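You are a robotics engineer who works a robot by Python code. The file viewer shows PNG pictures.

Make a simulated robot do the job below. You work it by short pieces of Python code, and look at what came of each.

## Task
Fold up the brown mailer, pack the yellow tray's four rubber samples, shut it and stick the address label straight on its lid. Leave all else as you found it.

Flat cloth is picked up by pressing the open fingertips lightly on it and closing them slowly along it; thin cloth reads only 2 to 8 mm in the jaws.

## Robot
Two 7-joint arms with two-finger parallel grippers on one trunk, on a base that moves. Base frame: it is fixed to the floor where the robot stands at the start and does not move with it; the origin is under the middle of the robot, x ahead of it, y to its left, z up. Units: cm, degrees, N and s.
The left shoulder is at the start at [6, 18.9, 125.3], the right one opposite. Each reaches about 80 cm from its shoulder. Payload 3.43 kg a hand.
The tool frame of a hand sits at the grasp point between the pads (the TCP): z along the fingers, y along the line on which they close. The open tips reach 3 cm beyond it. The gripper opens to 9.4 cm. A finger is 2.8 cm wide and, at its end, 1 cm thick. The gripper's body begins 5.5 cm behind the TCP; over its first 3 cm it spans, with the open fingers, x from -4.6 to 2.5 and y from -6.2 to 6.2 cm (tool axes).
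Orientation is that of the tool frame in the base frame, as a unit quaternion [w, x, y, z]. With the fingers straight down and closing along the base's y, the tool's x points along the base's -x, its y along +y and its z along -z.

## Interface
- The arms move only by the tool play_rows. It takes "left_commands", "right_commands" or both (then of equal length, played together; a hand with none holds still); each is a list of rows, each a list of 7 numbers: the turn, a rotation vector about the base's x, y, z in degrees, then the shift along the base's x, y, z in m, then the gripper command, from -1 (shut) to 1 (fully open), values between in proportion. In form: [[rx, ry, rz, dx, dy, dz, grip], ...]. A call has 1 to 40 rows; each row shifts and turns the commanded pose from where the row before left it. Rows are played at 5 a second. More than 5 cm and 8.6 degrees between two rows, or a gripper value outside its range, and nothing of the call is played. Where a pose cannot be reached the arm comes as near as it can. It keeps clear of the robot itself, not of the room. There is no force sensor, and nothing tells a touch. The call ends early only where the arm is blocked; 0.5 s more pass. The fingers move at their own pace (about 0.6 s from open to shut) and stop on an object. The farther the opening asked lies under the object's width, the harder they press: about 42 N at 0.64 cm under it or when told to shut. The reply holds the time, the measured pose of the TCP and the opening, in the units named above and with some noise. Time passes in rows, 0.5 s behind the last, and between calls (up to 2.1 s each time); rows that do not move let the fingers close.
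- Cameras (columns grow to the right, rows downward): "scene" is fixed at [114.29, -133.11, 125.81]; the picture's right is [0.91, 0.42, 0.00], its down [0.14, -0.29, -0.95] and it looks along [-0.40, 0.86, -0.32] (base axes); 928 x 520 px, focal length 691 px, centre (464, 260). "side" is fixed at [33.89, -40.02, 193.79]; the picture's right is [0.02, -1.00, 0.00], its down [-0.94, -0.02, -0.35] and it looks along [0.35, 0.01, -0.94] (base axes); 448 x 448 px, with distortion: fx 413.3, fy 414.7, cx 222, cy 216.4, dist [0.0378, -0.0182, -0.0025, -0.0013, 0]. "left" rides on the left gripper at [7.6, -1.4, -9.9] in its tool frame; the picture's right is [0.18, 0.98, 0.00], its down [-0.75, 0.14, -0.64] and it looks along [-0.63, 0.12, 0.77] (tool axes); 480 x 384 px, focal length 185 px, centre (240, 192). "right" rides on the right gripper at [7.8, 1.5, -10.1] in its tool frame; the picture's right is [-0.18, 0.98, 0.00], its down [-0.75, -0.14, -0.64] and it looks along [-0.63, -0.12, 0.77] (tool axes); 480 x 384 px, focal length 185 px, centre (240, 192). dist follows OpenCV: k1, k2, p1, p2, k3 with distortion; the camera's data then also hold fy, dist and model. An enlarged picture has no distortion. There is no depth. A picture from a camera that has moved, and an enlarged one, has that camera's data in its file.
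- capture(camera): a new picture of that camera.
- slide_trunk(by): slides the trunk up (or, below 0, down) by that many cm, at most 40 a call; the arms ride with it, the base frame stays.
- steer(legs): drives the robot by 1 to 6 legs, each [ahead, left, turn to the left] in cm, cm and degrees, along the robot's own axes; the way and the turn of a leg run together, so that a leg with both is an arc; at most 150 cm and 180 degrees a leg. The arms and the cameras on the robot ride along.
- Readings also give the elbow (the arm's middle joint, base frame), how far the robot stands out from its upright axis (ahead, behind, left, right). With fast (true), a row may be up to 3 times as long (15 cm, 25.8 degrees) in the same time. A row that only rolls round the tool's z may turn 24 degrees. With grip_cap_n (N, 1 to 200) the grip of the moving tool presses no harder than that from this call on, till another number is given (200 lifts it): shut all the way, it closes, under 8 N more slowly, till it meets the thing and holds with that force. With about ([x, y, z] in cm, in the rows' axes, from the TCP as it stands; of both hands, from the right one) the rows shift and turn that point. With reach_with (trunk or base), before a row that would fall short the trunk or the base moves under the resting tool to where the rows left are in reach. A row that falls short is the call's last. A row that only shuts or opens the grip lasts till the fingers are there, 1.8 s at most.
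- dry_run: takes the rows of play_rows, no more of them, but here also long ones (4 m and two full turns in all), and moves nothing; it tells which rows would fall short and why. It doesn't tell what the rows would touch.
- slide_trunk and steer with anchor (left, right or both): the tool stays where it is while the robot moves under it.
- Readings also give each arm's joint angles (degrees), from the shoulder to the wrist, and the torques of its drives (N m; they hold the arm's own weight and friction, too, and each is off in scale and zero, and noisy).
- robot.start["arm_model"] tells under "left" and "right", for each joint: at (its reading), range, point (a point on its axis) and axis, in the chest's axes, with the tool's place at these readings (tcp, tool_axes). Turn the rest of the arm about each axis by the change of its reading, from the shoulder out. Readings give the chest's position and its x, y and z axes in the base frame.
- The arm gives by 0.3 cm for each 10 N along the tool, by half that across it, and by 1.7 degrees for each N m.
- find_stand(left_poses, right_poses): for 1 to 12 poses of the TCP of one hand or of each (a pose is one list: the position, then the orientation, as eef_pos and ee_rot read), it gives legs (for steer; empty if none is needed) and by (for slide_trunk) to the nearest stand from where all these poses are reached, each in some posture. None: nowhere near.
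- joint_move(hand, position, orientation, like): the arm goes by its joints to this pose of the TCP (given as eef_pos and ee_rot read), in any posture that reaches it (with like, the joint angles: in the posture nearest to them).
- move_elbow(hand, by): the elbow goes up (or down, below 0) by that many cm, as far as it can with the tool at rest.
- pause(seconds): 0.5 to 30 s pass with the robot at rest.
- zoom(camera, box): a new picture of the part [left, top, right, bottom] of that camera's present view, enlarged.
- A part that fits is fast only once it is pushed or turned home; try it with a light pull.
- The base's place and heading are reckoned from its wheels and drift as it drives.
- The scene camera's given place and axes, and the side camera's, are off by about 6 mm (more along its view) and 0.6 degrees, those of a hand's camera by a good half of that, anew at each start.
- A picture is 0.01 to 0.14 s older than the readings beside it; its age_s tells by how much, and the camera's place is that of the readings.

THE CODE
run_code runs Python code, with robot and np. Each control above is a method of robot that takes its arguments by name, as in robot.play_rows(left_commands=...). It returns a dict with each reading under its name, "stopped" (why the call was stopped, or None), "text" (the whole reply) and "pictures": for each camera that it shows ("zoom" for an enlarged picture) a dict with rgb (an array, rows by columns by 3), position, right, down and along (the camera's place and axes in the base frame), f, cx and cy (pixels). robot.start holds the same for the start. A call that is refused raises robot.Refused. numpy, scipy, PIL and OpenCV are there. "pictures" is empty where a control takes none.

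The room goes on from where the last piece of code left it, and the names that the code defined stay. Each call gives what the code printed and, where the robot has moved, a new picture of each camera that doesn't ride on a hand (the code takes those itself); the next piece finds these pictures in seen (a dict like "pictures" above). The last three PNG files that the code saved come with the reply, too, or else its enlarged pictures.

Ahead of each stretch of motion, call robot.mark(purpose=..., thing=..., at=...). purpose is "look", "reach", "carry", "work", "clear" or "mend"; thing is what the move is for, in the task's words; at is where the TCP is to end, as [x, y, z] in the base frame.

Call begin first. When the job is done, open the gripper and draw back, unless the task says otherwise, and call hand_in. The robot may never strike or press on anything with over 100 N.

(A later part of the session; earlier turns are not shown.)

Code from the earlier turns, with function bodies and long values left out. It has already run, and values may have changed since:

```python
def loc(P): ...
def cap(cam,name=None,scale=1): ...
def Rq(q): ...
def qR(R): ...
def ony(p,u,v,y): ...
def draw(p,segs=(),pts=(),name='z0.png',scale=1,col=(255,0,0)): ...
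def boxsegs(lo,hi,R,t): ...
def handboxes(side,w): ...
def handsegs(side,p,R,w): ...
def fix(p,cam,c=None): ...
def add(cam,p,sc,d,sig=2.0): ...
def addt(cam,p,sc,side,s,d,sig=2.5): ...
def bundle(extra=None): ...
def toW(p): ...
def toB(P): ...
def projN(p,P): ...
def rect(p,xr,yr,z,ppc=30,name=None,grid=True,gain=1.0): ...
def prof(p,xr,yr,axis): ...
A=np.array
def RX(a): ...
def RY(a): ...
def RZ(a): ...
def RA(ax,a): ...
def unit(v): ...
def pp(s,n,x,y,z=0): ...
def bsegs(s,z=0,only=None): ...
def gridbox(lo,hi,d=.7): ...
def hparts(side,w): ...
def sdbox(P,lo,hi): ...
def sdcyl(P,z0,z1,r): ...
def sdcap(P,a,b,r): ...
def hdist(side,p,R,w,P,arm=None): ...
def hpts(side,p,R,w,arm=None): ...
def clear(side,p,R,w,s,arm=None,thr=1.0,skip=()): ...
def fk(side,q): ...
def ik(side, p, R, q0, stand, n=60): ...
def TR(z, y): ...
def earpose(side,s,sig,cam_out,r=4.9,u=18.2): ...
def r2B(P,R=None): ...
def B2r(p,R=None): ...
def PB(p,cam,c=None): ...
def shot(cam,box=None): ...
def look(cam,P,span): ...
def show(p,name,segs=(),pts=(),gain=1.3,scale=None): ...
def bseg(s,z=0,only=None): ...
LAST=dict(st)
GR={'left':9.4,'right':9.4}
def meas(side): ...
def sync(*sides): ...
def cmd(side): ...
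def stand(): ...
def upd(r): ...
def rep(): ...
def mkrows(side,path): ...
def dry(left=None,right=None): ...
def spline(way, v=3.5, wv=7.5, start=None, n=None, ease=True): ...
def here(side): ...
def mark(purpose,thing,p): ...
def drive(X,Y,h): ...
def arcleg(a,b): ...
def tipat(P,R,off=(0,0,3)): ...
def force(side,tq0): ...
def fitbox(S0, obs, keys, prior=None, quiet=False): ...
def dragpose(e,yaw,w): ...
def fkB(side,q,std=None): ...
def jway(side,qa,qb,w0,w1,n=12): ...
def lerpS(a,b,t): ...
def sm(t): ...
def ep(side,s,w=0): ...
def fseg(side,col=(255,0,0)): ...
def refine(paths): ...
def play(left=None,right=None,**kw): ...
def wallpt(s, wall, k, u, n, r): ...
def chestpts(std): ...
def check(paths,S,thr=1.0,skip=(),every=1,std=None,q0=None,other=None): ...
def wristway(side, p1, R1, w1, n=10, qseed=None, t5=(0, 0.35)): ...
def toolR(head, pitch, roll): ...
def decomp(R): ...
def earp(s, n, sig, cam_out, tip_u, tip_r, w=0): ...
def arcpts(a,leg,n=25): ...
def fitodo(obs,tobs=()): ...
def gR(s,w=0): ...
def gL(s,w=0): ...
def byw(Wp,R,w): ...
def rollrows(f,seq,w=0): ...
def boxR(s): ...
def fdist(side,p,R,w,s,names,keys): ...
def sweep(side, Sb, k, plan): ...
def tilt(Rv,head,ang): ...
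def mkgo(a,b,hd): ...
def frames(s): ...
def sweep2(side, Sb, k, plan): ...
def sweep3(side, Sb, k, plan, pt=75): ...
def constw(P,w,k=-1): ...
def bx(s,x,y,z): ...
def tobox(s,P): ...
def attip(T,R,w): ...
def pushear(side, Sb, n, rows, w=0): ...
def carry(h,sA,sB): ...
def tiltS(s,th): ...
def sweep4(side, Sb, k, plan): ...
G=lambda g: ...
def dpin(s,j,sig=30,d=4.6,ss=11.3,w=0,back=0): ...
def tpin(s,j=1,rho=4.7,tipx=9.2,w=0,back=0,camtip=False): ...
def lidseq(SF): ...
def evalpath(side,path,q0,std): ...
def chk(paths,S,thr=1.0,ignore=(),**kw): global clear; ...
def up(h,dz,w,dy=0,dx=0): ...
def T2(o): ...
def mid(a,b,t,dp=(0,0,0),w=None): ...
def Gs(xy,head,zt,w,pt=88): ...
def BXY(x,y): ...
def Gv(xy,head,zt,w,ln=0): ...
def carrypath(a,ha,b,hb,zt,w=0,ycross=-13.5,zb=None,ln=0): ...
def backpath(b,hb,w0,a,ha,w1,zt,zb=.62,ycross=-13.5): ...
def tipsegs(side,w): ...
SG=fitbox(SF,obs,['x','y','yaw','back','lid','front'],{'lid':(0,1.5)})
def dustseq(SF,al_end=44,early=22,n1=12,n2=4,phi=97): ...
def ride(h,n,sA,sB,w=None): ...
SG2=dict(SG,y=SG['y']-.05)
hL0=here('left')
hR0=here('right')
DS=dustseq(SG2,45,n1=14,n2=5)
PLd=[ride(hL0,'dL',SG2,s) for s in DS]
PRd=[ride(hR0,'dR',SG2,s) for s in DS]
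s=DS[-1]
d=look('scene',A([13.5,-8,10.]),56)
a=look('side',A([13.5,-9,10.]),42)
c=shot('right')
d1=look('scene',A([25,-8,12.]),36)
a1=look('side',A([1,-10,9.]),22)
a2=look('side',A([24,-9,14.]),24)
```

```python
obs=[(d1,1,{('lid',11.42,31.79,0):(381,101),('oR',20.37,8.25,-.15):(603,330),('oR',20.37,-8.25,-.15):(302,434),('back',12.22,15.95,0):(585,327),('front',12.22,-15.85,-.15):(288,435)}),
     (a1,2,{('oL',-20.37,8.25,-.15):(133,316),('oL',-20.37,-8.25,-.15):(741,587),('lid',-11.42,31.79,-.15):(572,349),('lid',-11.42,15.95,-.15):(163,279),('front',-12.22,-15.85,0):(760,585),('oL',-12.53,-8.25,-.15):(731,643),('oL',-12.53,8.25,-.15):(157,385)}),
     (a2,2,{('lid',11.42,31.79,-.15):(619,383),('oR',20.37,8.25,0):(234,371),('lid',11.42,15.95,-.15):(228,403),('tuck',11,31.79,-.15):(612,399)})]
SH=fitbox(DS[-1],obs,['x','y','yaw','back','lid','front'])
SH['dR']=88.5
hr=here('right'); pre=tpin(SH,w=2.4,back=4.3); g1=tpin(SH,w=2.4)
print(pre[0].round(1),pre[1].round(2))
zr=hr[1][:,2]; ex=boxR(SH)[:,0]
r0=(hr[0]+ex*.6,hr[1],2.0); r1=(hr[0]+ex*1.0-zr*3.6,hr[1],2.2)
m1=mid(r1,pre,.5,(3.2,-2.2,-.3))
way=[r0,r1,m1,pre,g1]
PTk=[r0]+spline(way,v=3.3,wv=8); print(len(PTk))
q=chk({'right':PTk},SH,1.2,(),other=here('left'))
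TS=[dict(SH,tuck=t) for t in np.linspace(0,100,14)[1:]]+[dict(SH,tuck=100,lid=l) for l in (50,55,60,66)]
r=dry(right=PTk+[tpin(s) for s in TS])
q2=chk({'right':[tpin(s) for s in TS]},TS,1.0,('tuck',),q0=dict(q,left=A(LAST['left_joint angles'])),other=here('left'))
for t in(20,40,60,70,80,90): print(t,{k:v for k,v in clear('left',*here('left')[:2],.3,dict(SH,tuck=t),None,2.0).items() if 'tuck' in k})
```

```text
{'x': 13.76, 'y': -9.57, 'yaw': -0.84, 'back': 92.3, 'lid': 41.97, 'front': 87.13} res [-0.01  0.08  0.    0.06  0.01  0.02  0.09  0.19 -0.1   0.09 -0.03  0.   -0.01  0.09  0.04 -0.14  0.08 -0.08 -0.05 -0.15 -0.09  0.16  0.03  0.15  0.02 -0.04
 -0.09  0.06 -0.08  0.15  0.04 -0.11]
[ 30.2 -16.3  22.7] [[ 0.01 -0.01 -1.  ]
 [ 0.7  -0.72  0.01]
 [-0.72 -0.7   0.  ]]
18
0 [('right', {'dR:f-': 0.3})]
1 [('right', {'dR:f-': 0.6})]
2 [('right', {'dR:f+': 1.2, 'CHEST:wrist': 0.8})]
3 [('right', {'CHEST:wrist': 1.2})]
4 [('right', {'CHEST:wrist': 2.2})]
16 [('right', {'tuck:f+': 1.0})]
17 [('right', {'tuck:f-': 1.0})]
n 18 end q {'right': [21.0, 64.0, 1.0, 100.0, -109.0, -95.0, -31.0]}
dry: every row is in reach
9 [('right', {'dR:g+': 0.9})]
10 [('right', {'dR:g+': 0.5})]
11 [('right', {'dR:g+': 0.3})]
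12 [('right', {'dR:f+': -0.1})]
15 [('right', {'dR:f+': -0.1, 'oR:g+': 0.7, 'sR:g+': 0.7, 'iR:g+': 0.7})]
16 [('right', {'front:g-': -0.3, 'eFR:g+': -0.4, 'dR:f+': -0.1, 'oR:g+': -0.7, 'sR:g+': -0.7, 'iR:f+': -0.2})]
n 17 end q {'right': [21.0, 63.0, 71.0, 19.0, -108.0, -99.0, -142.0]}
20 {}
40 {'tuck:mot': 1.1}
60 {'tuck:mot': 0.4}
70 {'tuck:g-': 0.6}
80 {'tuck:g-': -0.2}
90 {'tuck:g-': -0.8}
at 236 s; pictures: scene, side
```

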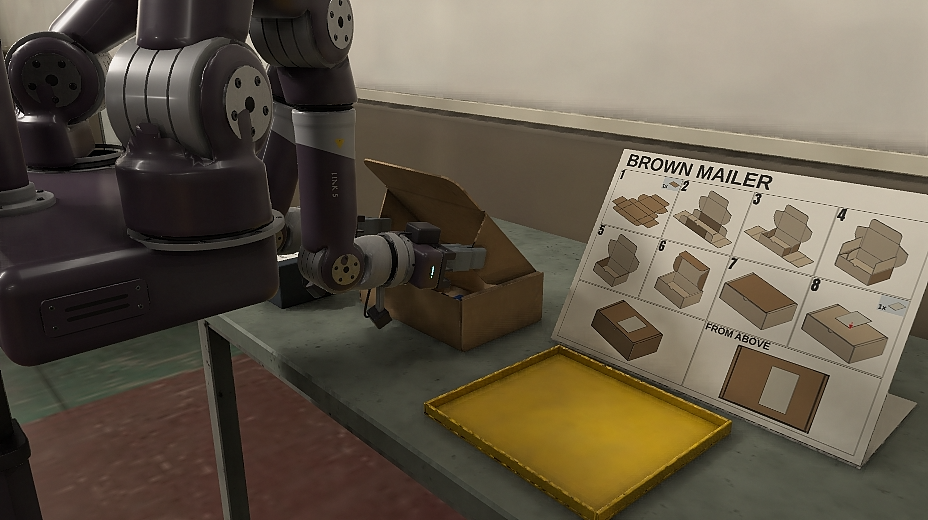

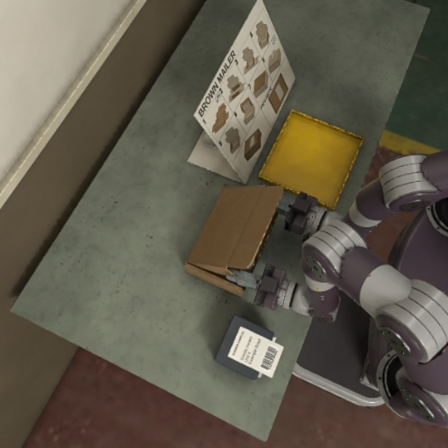

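```python
Th=hr[0]+3*zr; sdir=frames(SH)['lid'][0][:,1]; h0=decomp(hr[1]); print(h0,Th)
def turn(R,yaw,pit): return RZ(yaw)@RA(R[:,1],pit)@R
for sgn in(1,-1): print(sgn,turn(hr[1],0,sgn*5)[:,2].round(2))
r0=attip(Th+ex*.6,hr[1],2.0)
sg=1 if turn(hr[1],0,5)[2,2]>hr[1][2,2] else -1
r1=attip(Th+ex*1.1+sdir*1.4-zr*.5,turn(hr[1],8,sg*4),2.3); r2=attip(Th+ex*1.8+sdir*2.2-zr*1.4,turn(hr[1],22,sg*7),2.4)
pre=tpin(SH,rho=4.4,w=2.4,back=4.0); g1=tpin(SH,rho=4.4,w=2.4)
m1=mid(r2,pre,.45,(2.6,-1.2,-.6))
PTk=[r0]+spline([r0,r1,r2,m1,pre,g1],v=3.3,wv=8); print(len(PTk))
q=chk({'right':PTk},SH,1.2,(),other=here('left'))
r=dry(right=PTk+[tpin(s,rho=4.4) for s in TS[:-1]])
```

```text
(np.float64(85.20268554367075), np.float64(10.395067343363444), np.float64(5.128641433935162)) [ 24.49 -12.66  12.71]
1 [ 0.07  0.96 -0.27]
-1 [ 0.09  0.99 -0.09]
17
0 [('right', {'dR:f-': 0.3})]
1 [('right', {'dR:f+': 0.7})]
2 [('right', {'dR:f+': 0.5})]
3 [('right', {'dR:f+': 0.6})]
4 [('right', {'dR:f+': 0.9})]
15 [('right', {'tuck:f+': 1.0})]
16 [('right', {'tuck:f-': 1.0})]
n 17 end q {'right': [21.0, 65.0, 1.0, 99.0, -109.0, -95.0, -31.0]}
dry: every row is in reach
at 236 s; pictures: scene, side
```

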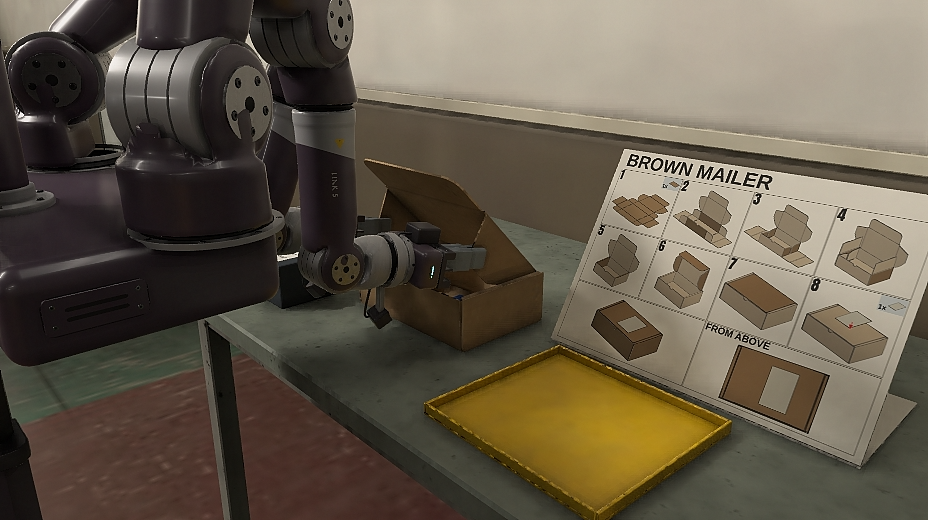

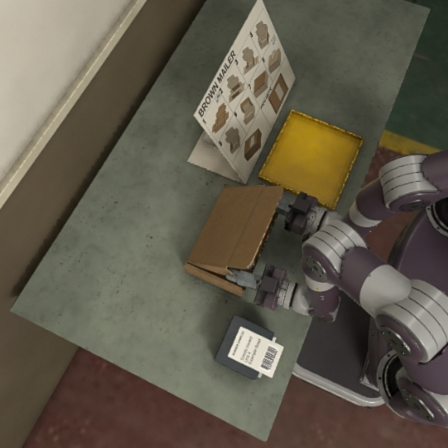

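```python
PTk=[r0]+spline([r0,r1,r2,m1,pre],v=3.3,wv=8)
mark('reach','tuck flap of the lid',g1[0])
play(right=PTk); rep()
c=shot('right'); show(c,'z0.png',bseg(SH,only=['lid','tuck','dR','front','oR']))
d1=look('scene',A([25,-11,16.]),44); show(d1,'z1.png',bseg(SH,only=['lid','tuck','dR','front','oR'])+tipsegs('right',2.4))
a2=look('side',A([24,-12,20.]),26); show(a2,'z2.png',bseg(SH,only=['lid','tuck'])+tipsegs('right',2.4),gain=1.5)
```

```text
left tcp [  2.93 -15.9   13.07] err [ 0.15 -0.22 -0.03] rot err [ 0.2  0.5 -0.1] w 0.19 q [-28.  46.  52. 102.  31. -97.  15.] tq [ -0.9  -10.67  -4.3   -0.15   0.04  -0.71  -0.03]
right tcp [ 29.98 -16.4   22.54] err [ 0.11 -0.28  0.08] rot err [-0.3  0.1  0.3] w 2.35 q [  26.   36.   71.   38. -111. -104.  -12.] tq [  0.05 -12.48  -7.89  -2.71   0.62  -1.15   0.  ]
t 240.3 stand [ 13.58 -60.2   90.04  37.9 ]
at 240 s; pictures: scene, side, z0.png, z1.png, z2.png
```

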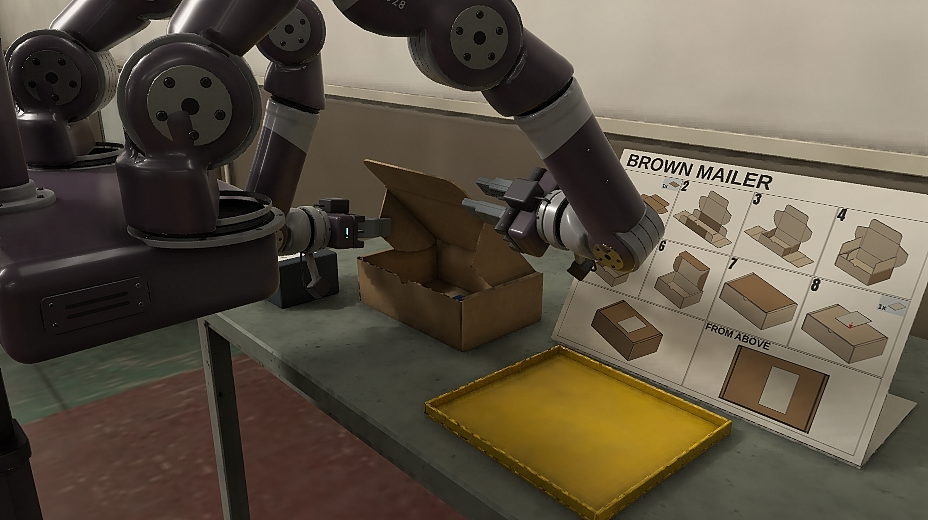

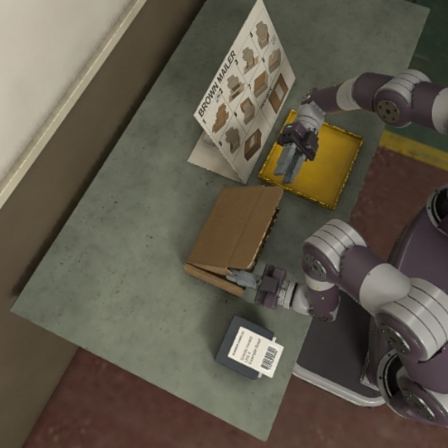

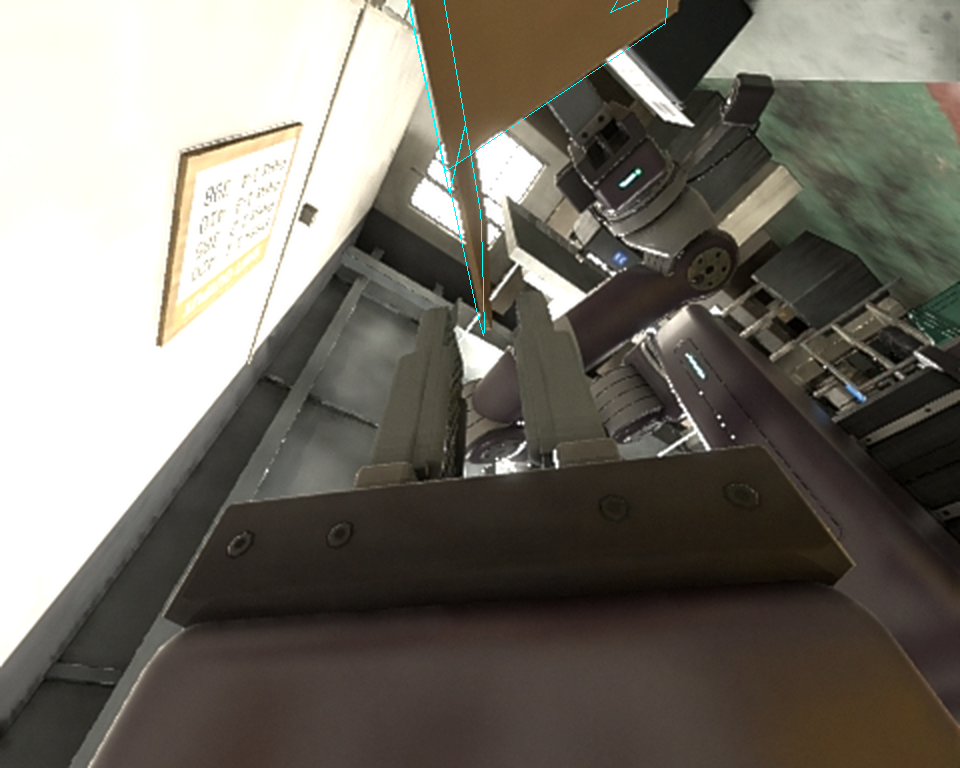

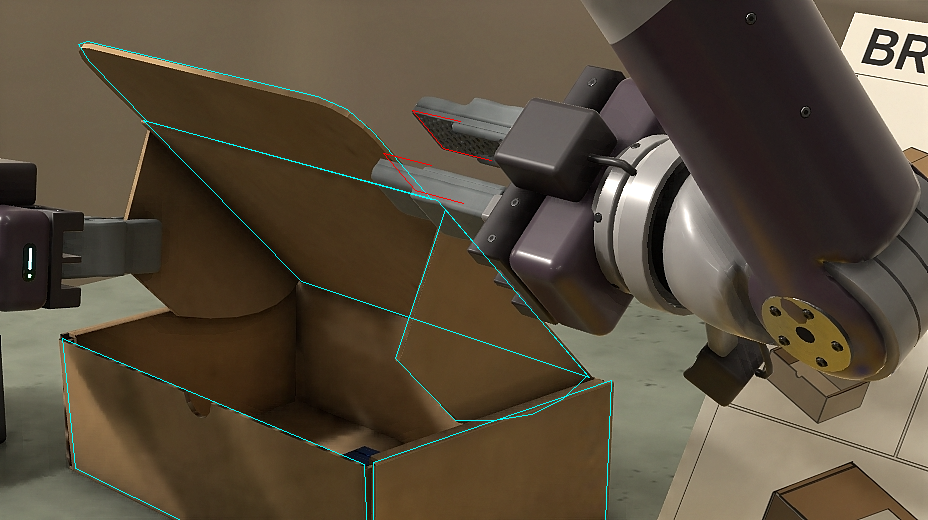

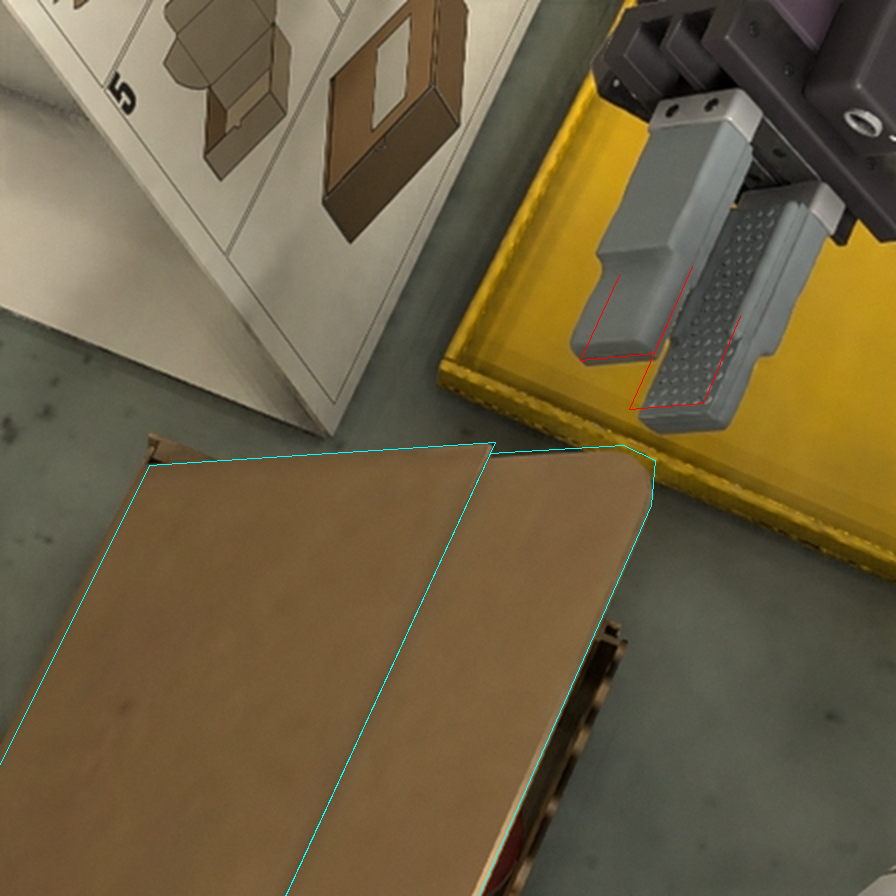

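```python
sync('right'); GR['right']=2.4
SH2=dict(SH,lid=SH['lid']+.25)
T=lambda s,w=0,back=0: tpin(s,rho=4.35,tipx=9.15,w=w,back=back)
mark('reach','tuck flap of the lid',T(SH2)[0])
play(right=[T(SH2,2.4,2),T(SH2,2.0),T(SH2),T(SH2),T(SH2)],grip_cap_n=200); rep()
assert LAST['right_gripper_width']>.08
TS=[dict(SH2,tuck=t) for t in np.linspace(0,56,8)[1:]]
mark('work','tuck flap of the lid',T(TS[-1])[0])
play(right=[T(s) for s in TS]); rep(); s=TS[-1]
c=shot('right'); show(c,'z0.png',bseg(s,only=['lid','tuck','dR','front','oR']))
d1=look('scene',A([20,-11,12.]),52); show(d1,'z1.png',bseg(s,only=['lid','tuck','dR','front','oR']))
a2=look('side',A([13.5,-9,10.]),42); show(a2,'z2.png',bseg(s,only=['lid','tuck','sL','sR']),gain=1.5)
```

```text
left tcp [  2.99 -15.7   13.05] err [ 0.21 -0.03 -0.05] rot err [ 0.2  0.3 -0.2] w 0.19 q [-28.  46.  52. 102.  31. -97.  15.] tq [ -1.27 -11.74  -4.27  -0.55   0.14  -0.99  -0.09]
right tcp [ 25.89 -15.98  22.4 ] err [0.08 0.1  0.04] rot err [ 0.3  0.  -0.2] w 0.2 q [  20.   33.   74.   41. -106. -100.  -14.] tq [ -0.53 -12.04  -7.41  -2.34   0.53  -1.28   0.04]
t 242.0 stand [ 13.57 -60.18  90.04  37.9 ]
left tcp [  3.01 -15.65  13.04] err [ 0.23  0.03 -0.06] rot err [ 0.2  0.1 -0.4] w 0.19 q [-28.  46.  52. 102.  31. -97.  15.] tq [ -0.52 -11.13  -4.75   0.25   0.19  -0.76  -0.1 ]
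right tcp [ 25.71 -17.2   18.5 ] err [-0.08  0.11  0.04] rot err [-0.2  0.1 -0.4] w 0.2 q [  21.   37.   82.   28. -107. -100.  -70.] tq [ -0.31 -12.71  -7.71  -2.78   0.62  -1.56  -0.24]
t 244.0 stand [ 13.57 -60.15  90.04  37.9 ]
at 244 s; pictures: scene, side, z0.png, z1.png, z2.png
```

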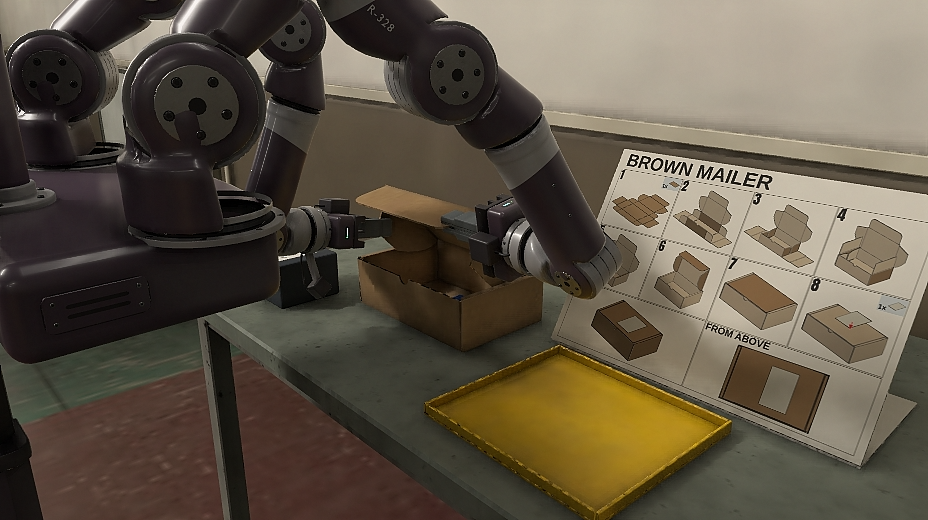

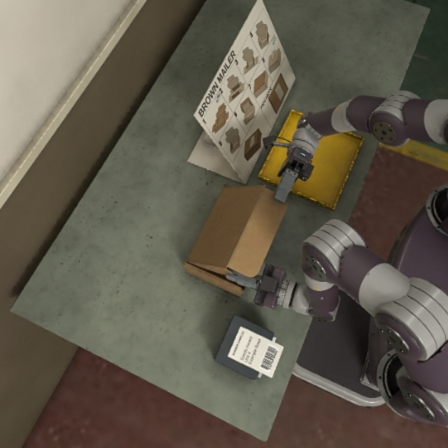

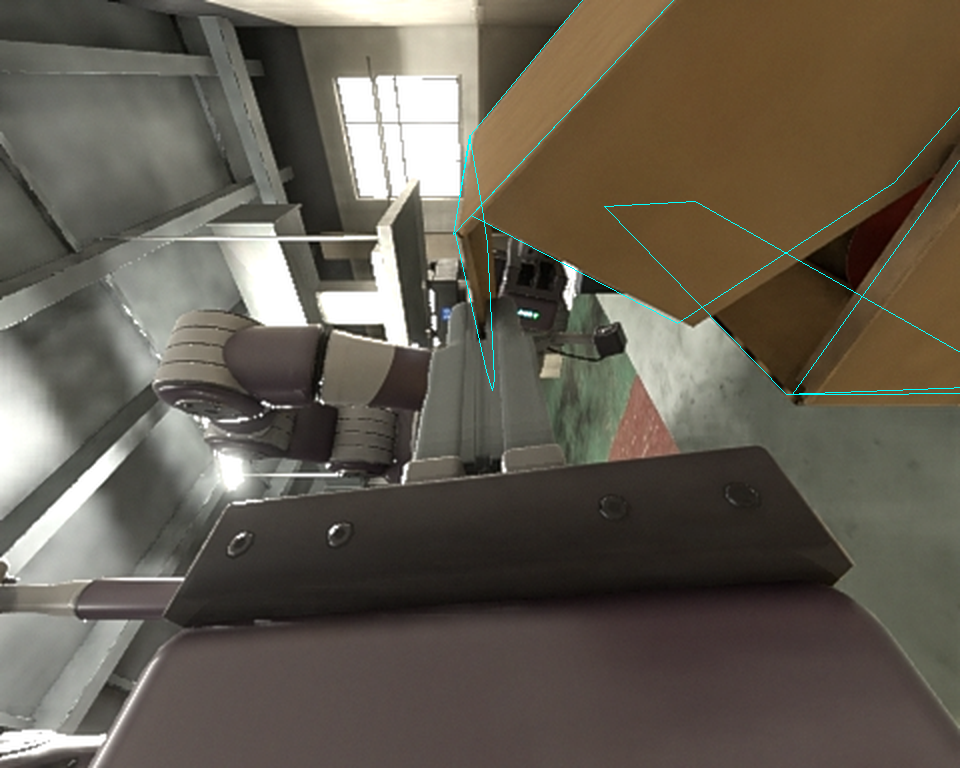

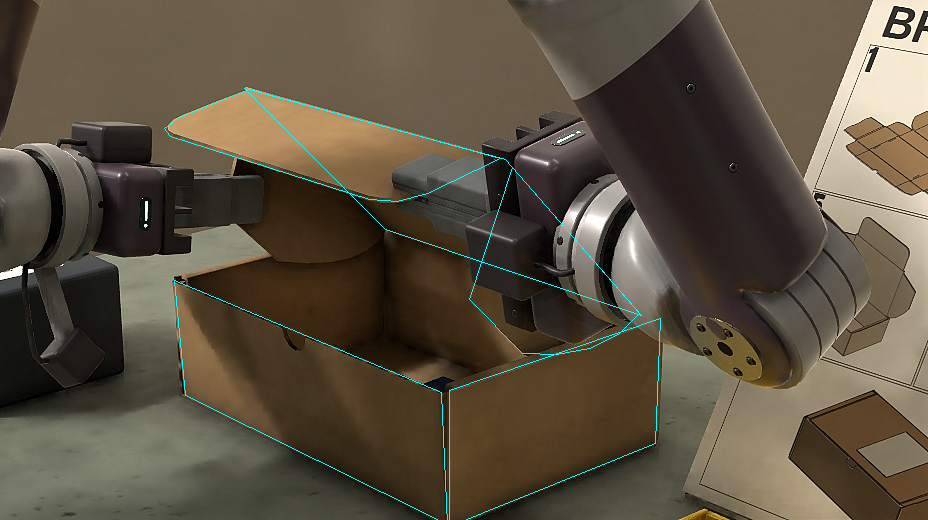

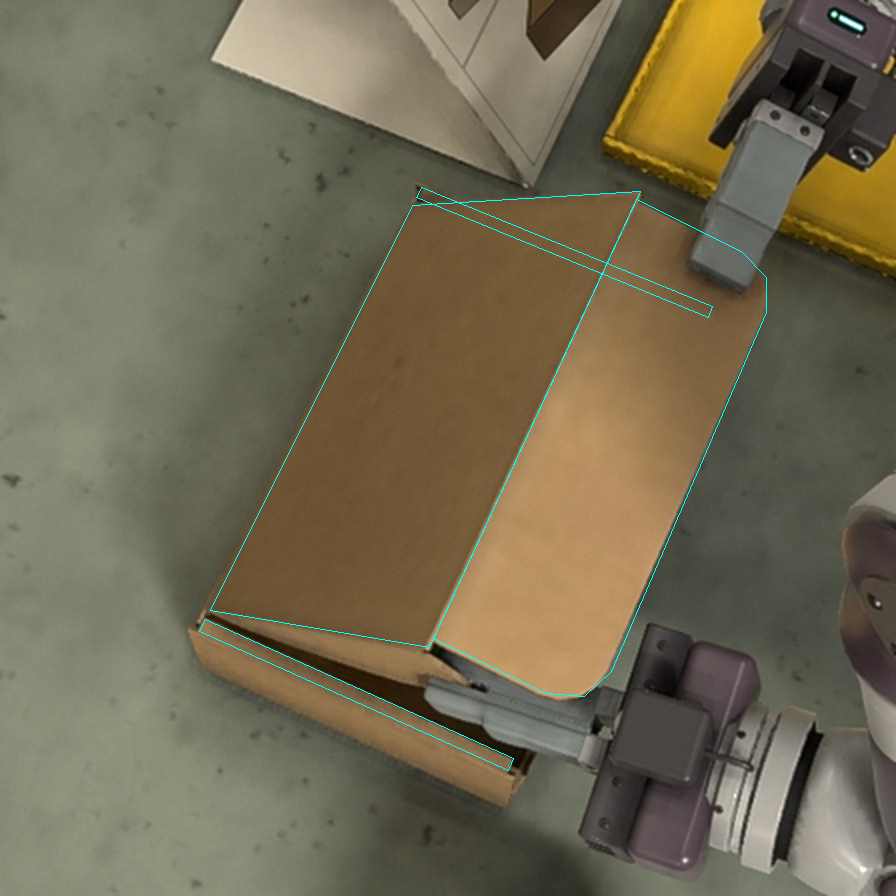

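```python
SI=dict(SH2,dL=88.5,dR=88.5,tuck=56)
hl=here('left'); zl=hl[1][:,2]; Tl=hl[0]+3*zl; print(decomp(hl[1]),Tl,tobox(SI,Tl))
sgl=1 if turn(hl[1],0,5)[2,2]>hl[1][2,2] else -1
Rb=boxR(SI); RAn=Rb@toolR(64,62,0)
def touch(side,s,names,p,R,dirn,w=0,keys=('f+','f-','g+','g-')):
    p=A(p,float)-A(dirn)*3
    for it in range(60):
        d=fdist(side,p,R,max(w,.01),s,names,keys); p=p+A(dirn)*d*.9
        if abs(d)<.003: break
    return (p,R,w)
anc=touch('left',SI,['sL','oL'],attip(bx(SI,-12.9,-5.4,8.6),RAn,0)[0],RAn,A([0,0,-1.])); print(tobox(SI,anc[0]+3*RAn[:,2]))
l0=attip(Tl-ex*.6,hl[1],2.0)
l1=attip(Tl-ex*1.0-zl*1.4+A([0,0,-.1]),turn(hl[1],-6,sgl*3),2.0); l2=attip(Tl-ex*1.5-zl*2.6+A([0,0,-.4]),turn(hl[1],-13,sgl*3),1.8)
l3=attip(Tl-ex*3.6-zl*2.5+A([0,0,-.3]),turn(hl[1],-15,-sgl*4),0); l4=attip(bx(SI,-14.6,-4.6,12.0),Rb@toolR(76,35,0),0); l5=attip(bx(SI,-13.5,-5.2,10.2),Rb@toolR(67,56,0),0)
PLa=[l0]+spline([l0,l1,l2,l3,l4,l5,up(anc,.4,0)],v=2.6,wv=8); n=len(PLa); print(n)
tk=np.interp(np.arange(n),[0,5,n-1],[56,56,100]); SS=[dict(SI,tuck=t) for t in tk]
q=chk({'left':PLa,'right':[T(s) for s in SS]},SS,1.3,('dR',),skip=())
r=dry(left=PLa,right=[T(s) for s in SS])
```

```text
(np.float64(93.68245493926449), np.float64(10.32888007294636), np.float64(-5.1605823826174735)) [  2.59 -12.73  12.57] [-11.12  -3.33  12.57]
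[-12.9   -5.4    8.78]
12
0 [('left', {'tuck:mot': 0.4, 'dL:f-': 0.5}), ('right', {'tuck:f-': -0.0})]
1 [('left', {'dL:f-': 0.4}), ('right', {'tuck:f-': -0.0})]
2 [('left', {'dL:f-': 0.2}), ('right', {'tuck:f-': -0.0})]
3 [('left', {'dL:f-': 0.8}), ('right', {'tuck:f-': -0.0})]
4 [('left', {'disp:cam': 0.9}), ('right', {'tuck:f-': -0.0})]
5 [('left', {'disp:cam': 0.8}), ('right', {'tuck:f-': -0.0})]
6 [('right', {'tuck:f-': -0.0})]
7 [('right', {'tuck:f+': -0.0})]
8 [('left', {'dL:f-': 1.1}), ('right', {'tuck:f+': -0.0})]
9 [('left', {'dL:f-': 0.6}), ('right', {'tuck:f+': -0.0})]
10 [('left', {'tuck:g-': 1.2, 'eFL:f-': 1.3, 'dL:f-': 0.1, 'oL:f-': 0.9, 'sL:f-': 0.9, 'iL:f-': 1.1}), ('right', {'tuck:f-': -0.0})]
11 [('left', {'tuck:g-': 1.0, 'eFL:f-': 0.7, 'dL:g-': -0.0, 'oL:f-': 0.4, 'sL:f-': 0.4, 'iL:f-': 0.6}), ('right', {'tuck:f-': -0.0})]
n 12 end q {'left': [-3.0, 26.0, 37.0, 110.0, -32.0, -21.0, 8.0], 'right': [20.0, 61.0, 37.0, 64.0, -108.0, -96.0, -127.0]}
dry: every row is in reach
at 244 s; pictures: scene, side
```

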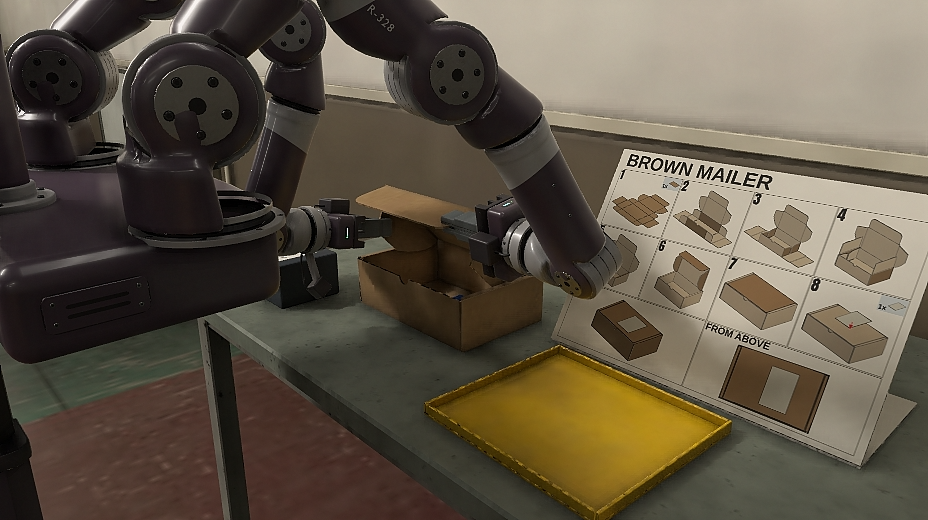

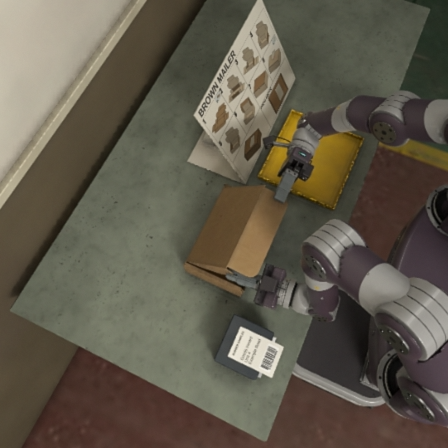

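```python
l3=attip(Tl-ex*3.4-zl*2.5+A([0,0,-.2]),turn(hl[1],-7,-sgl*7),0); l4=attip(bx(SI,-14.9,-6.0,12.6),Rb@toolR(87,36,0),0); l5=attip(bx(SI,-14.9,-7.5,13.2),Rb@toolR(86,50,0),0)
l2=attip(Tl-ex*1.4-zl*2.7+A([0,0,-.4]),turn(hl[1],-8,sgl*2),1.8); l1=attip(Tl-ex*.9-zl*1.5+A([0,0,-.1]),turn(hl[1],-4,sgl*2),2.0)
PLa=[l0]+spline([l0,l1,l2,l3,l4,l5],v=2.4,wv=8); n=len(PLa); print(n)
N=n+6; lidE=180-SI['back']-30
SS=[dict(SI,tuck=np.interp(i,[0,5,N-3],[56,56,100]),lid=np.interp(i,[0,7,N-1],[SI['lid'],SI['lid'],lidE]),y=SI['y']+np.interp(i,[0,6,N-1],[0,0,.5])) for i in range(N)]
PRa=[T(s) for s in SS]
q=chk({'left':PLa,'right':PRa},SS,1.3,('dR',),skip=('tuck',))
r=dry(left=PLa,right=PRa)
```

```text
9
0 [('left', {'tuck:mot': 0.4, 'dL:f-': 0.5})]
1 [('left', {'dL:f-': 0.4})]
2 [('left', {'dL:f-': -0.1})]
n 15 end q {'left': [-8.0, 14.0, 46.0, 121.0, 3.0, -41.0, -0.0], 'right': [21.0, 58.0, 68.0, 26.0, -108.0, -99.0, -134.0]}
dry: every row is in reach
at 244 s; pictures: scene, side
```

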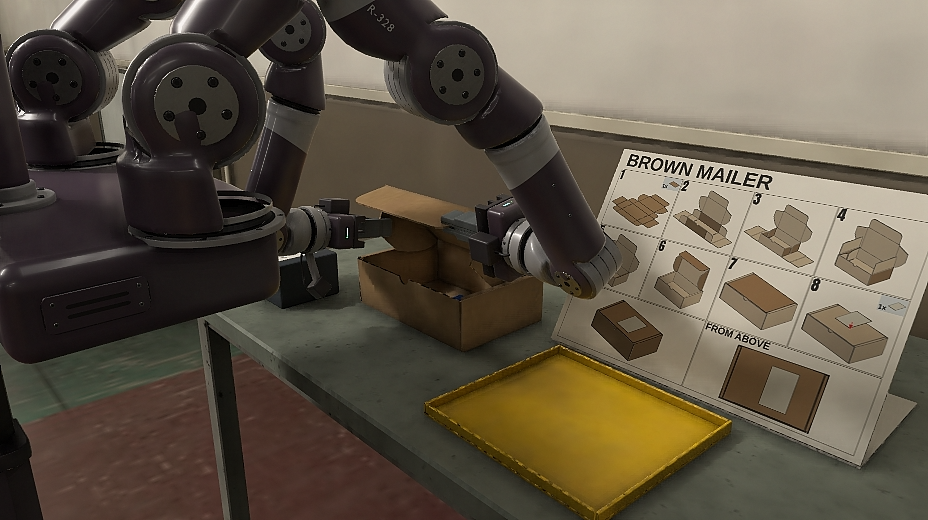

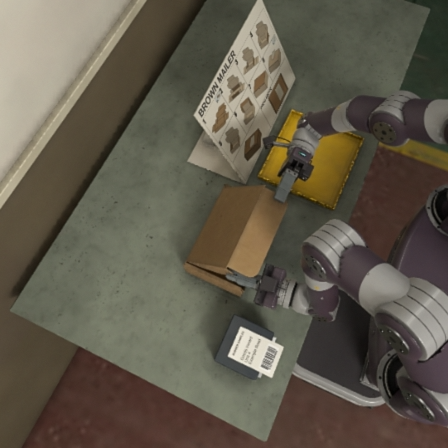

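```python
l2=attip(Tl-ex*1.2-zl*2.85+A([0,0,-.4]),turn(hl[1],-8,sgl*2),1.9); l3=attip(Tl-ex*3.4-zl*2.8+A([0,0,-.2]),turn(hl[1],-7,-sgl*5),0)
PLa=[l0,l1,l2]+spline([l2,l3,l4,l5],v=2.4,wv=8,ease=False); n=len(PLa); print(n)
N=16
SS=[dict(SI,tuck=np.interp(i,[0,5,N-3],[56,56,100]),lid=np.interp(i,[0,7,N-1],[SI['lid'],SI['lid'],lidE]),y=SI['y']+np.interp(i,[0,6,N-1],[0,0,.5])) for i in range(N)]
PRa=[T(s) for s in SS]
q=chk({'left':PLa,'right':PRa},SS,1.0,('dR',),skip=('tuck',))
mark('work','tuck flap of the lid',PRa[-1][0])
play(left=PLa,right=PRa); rep(); s=SS[-1]
c=shot('right'); show(c,'z0.png')
d1=look('scene',A([16,-14,10.]),44); show(d1,'z1.png')
a2=look('side',A([13.5,-9,10.]),42); show(a2,'z2.png',bseg(s,only=['lid','tuck','sL','sR','front']),gain=1.5)
```

```text
9
0 [('left', {'tuck:mot': 0.4, 'dL:f-': 0.5})]
1 [('left', {'dL:f-': 0.4})]
n 16 end q {'left': [-8.0, 14.0, 46.0, 121.0, 3.0, -41.0, -0.0], 'right': [21.0, 58.0, 68.0, 26.0, -108.0, -99.0, -134.0]}
left tcp [ -1.37 -18.64  15.33] err [ 0.04  0.13 -0.17] rot err [-0.4 -0.1 -0.1] w 0.0 q [ -7.  23.  33. 128.   2. -45.   0.] tq [-0.44 -9.94 -6.19 -1.33  0.13 -1.1  -0.09]
right tcp [ 25.88 -16.57  11.87] err [0.08 0.06 0.07] rot err [-0.4  0.3  0.3] w 0.2 q [  20.   58.   74.   17. -107. -100. -130.] tq [  0.34 -12.81  -6.18  -2.78   0.57  -1.11  -0.09]
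t 248.1 stand [ 13.53 -60.11  90.04  37.97]
at 248 s; pictures: scene, side, z0.png, z1.png, z2.png
```

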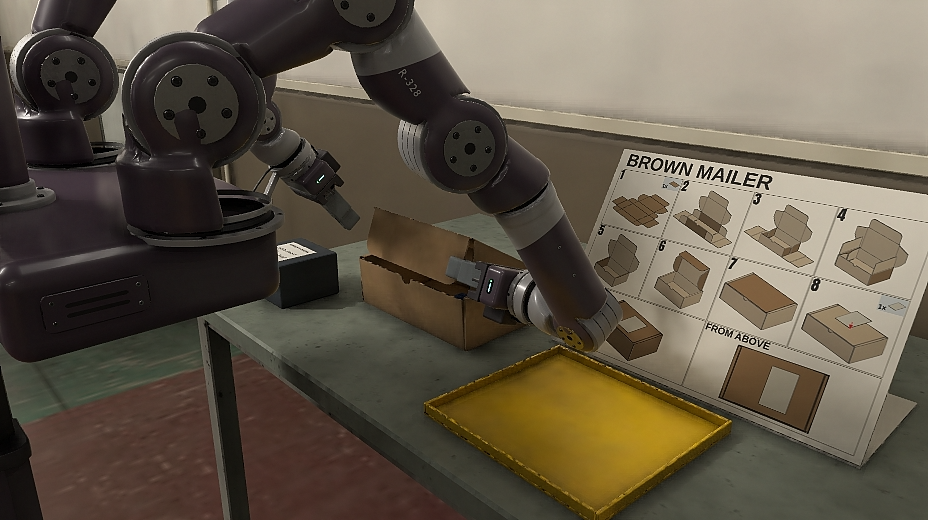

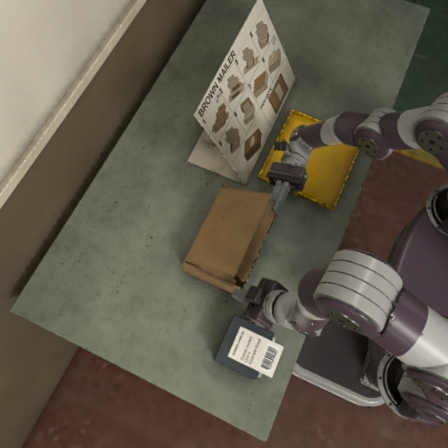

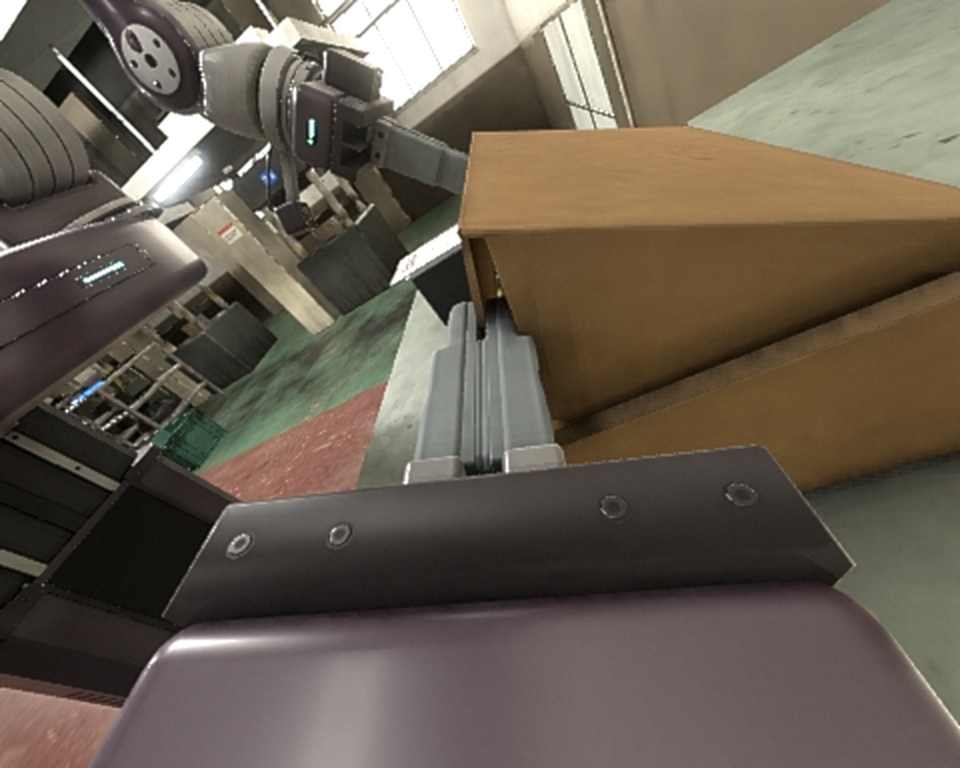

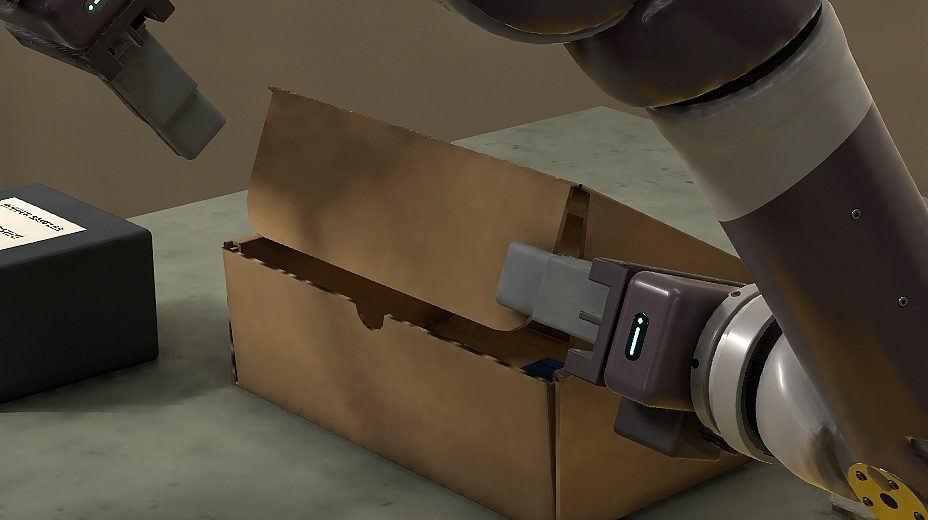

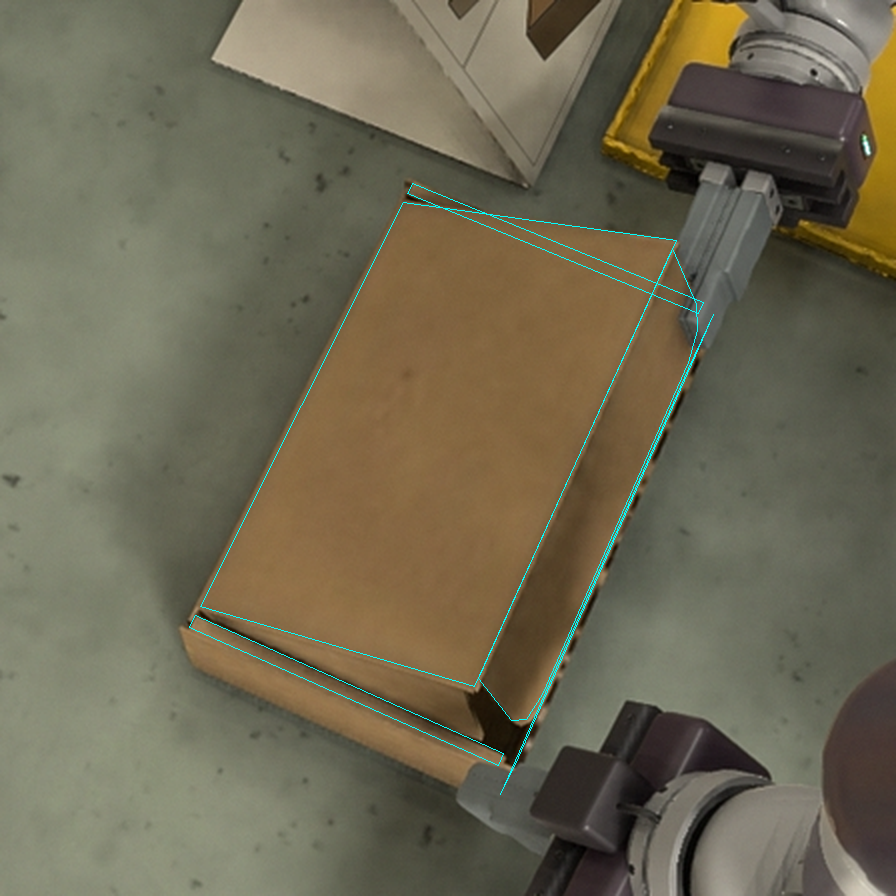

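```python
a1=look('side',A([5,-16,9.]),14); show(a1,'z0.png',gain=1.7)
b=shot('left'); show(b,'z1.png')
a3=look('side',A([1.5,-2,8.]),14); show(a3,'z2.png',gain=1.7)
```

```text
at 248 s; pictures: z0.png, z1.png, z2.png
```

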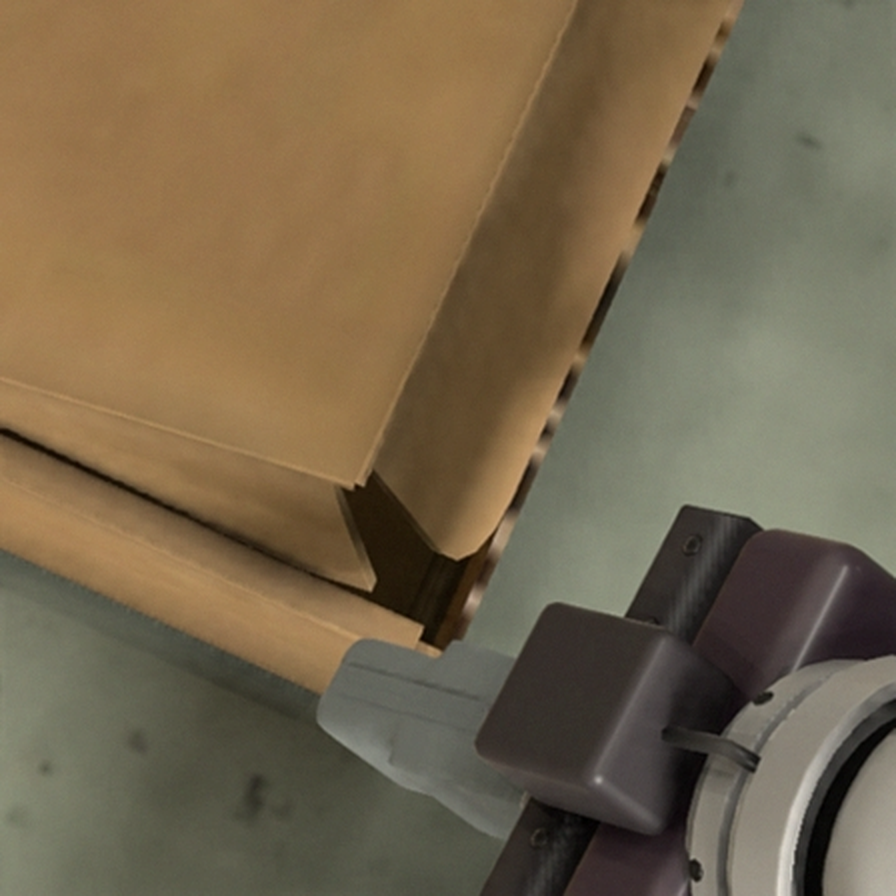

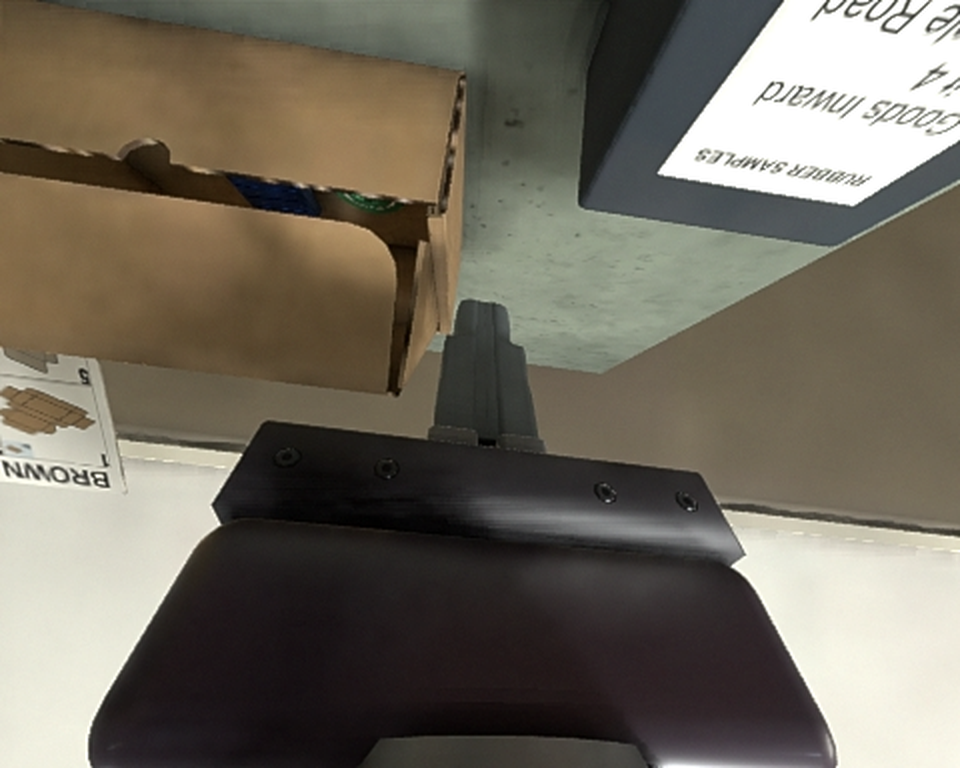

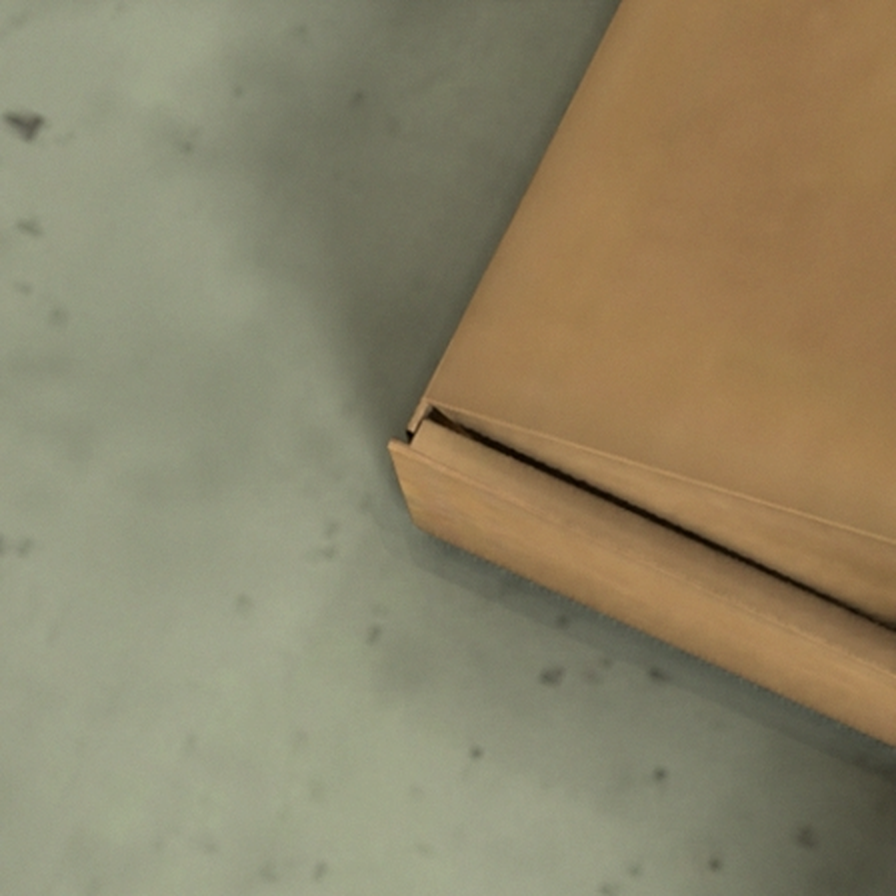

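```python
SJ=dict(SS[-1]); PP=[T(dict(SJ,tuck=t,lid=SJ['lid']+dl)) for t,dl in((101.5,.3),(103.2,.8))]
mark('work','tuck flap of the lid',PP[-1][0])
play(right=PP); rep()
a1=look('side',A([5,-16,9.]),14); show(a1,'z0.png',gain=1.7)
c=shot('right',[215,105,305,177]); show(c,'z1.png',gain=1.6)
a4=look('side',A([21,-16,9.]),14); show(a4,'z2.png',gain=1.7)
```

```text
left tcp [ -1.35 -18.64  15.34] err [ 0.07  0.13 -0.16] rot err [-0.4 -0.1 -0.1] w 0.0 q [ -7.  23.  33. 128.   2. -45.   0.] tq [ -0.65 -10.65  -5.76  -1.5    0.17  -1.09  -0.14]
right tcp [ 25.87 -16.31  11.57] err [0.06 0.15 0.06] rot err [-0.3  0.2  0.1] w 0.2 q [  20.   59.   74.   16. -107. -100. -134.] tq [ -0.18 -12.5   -6.68  -3.28   0.69  -1.05  -0.25]
t 249.0 stand [ 13.56 -60.12  90.04  37.97]
at 249 s; pictures: scene, side, z0.png, z1.png, z2.png
```

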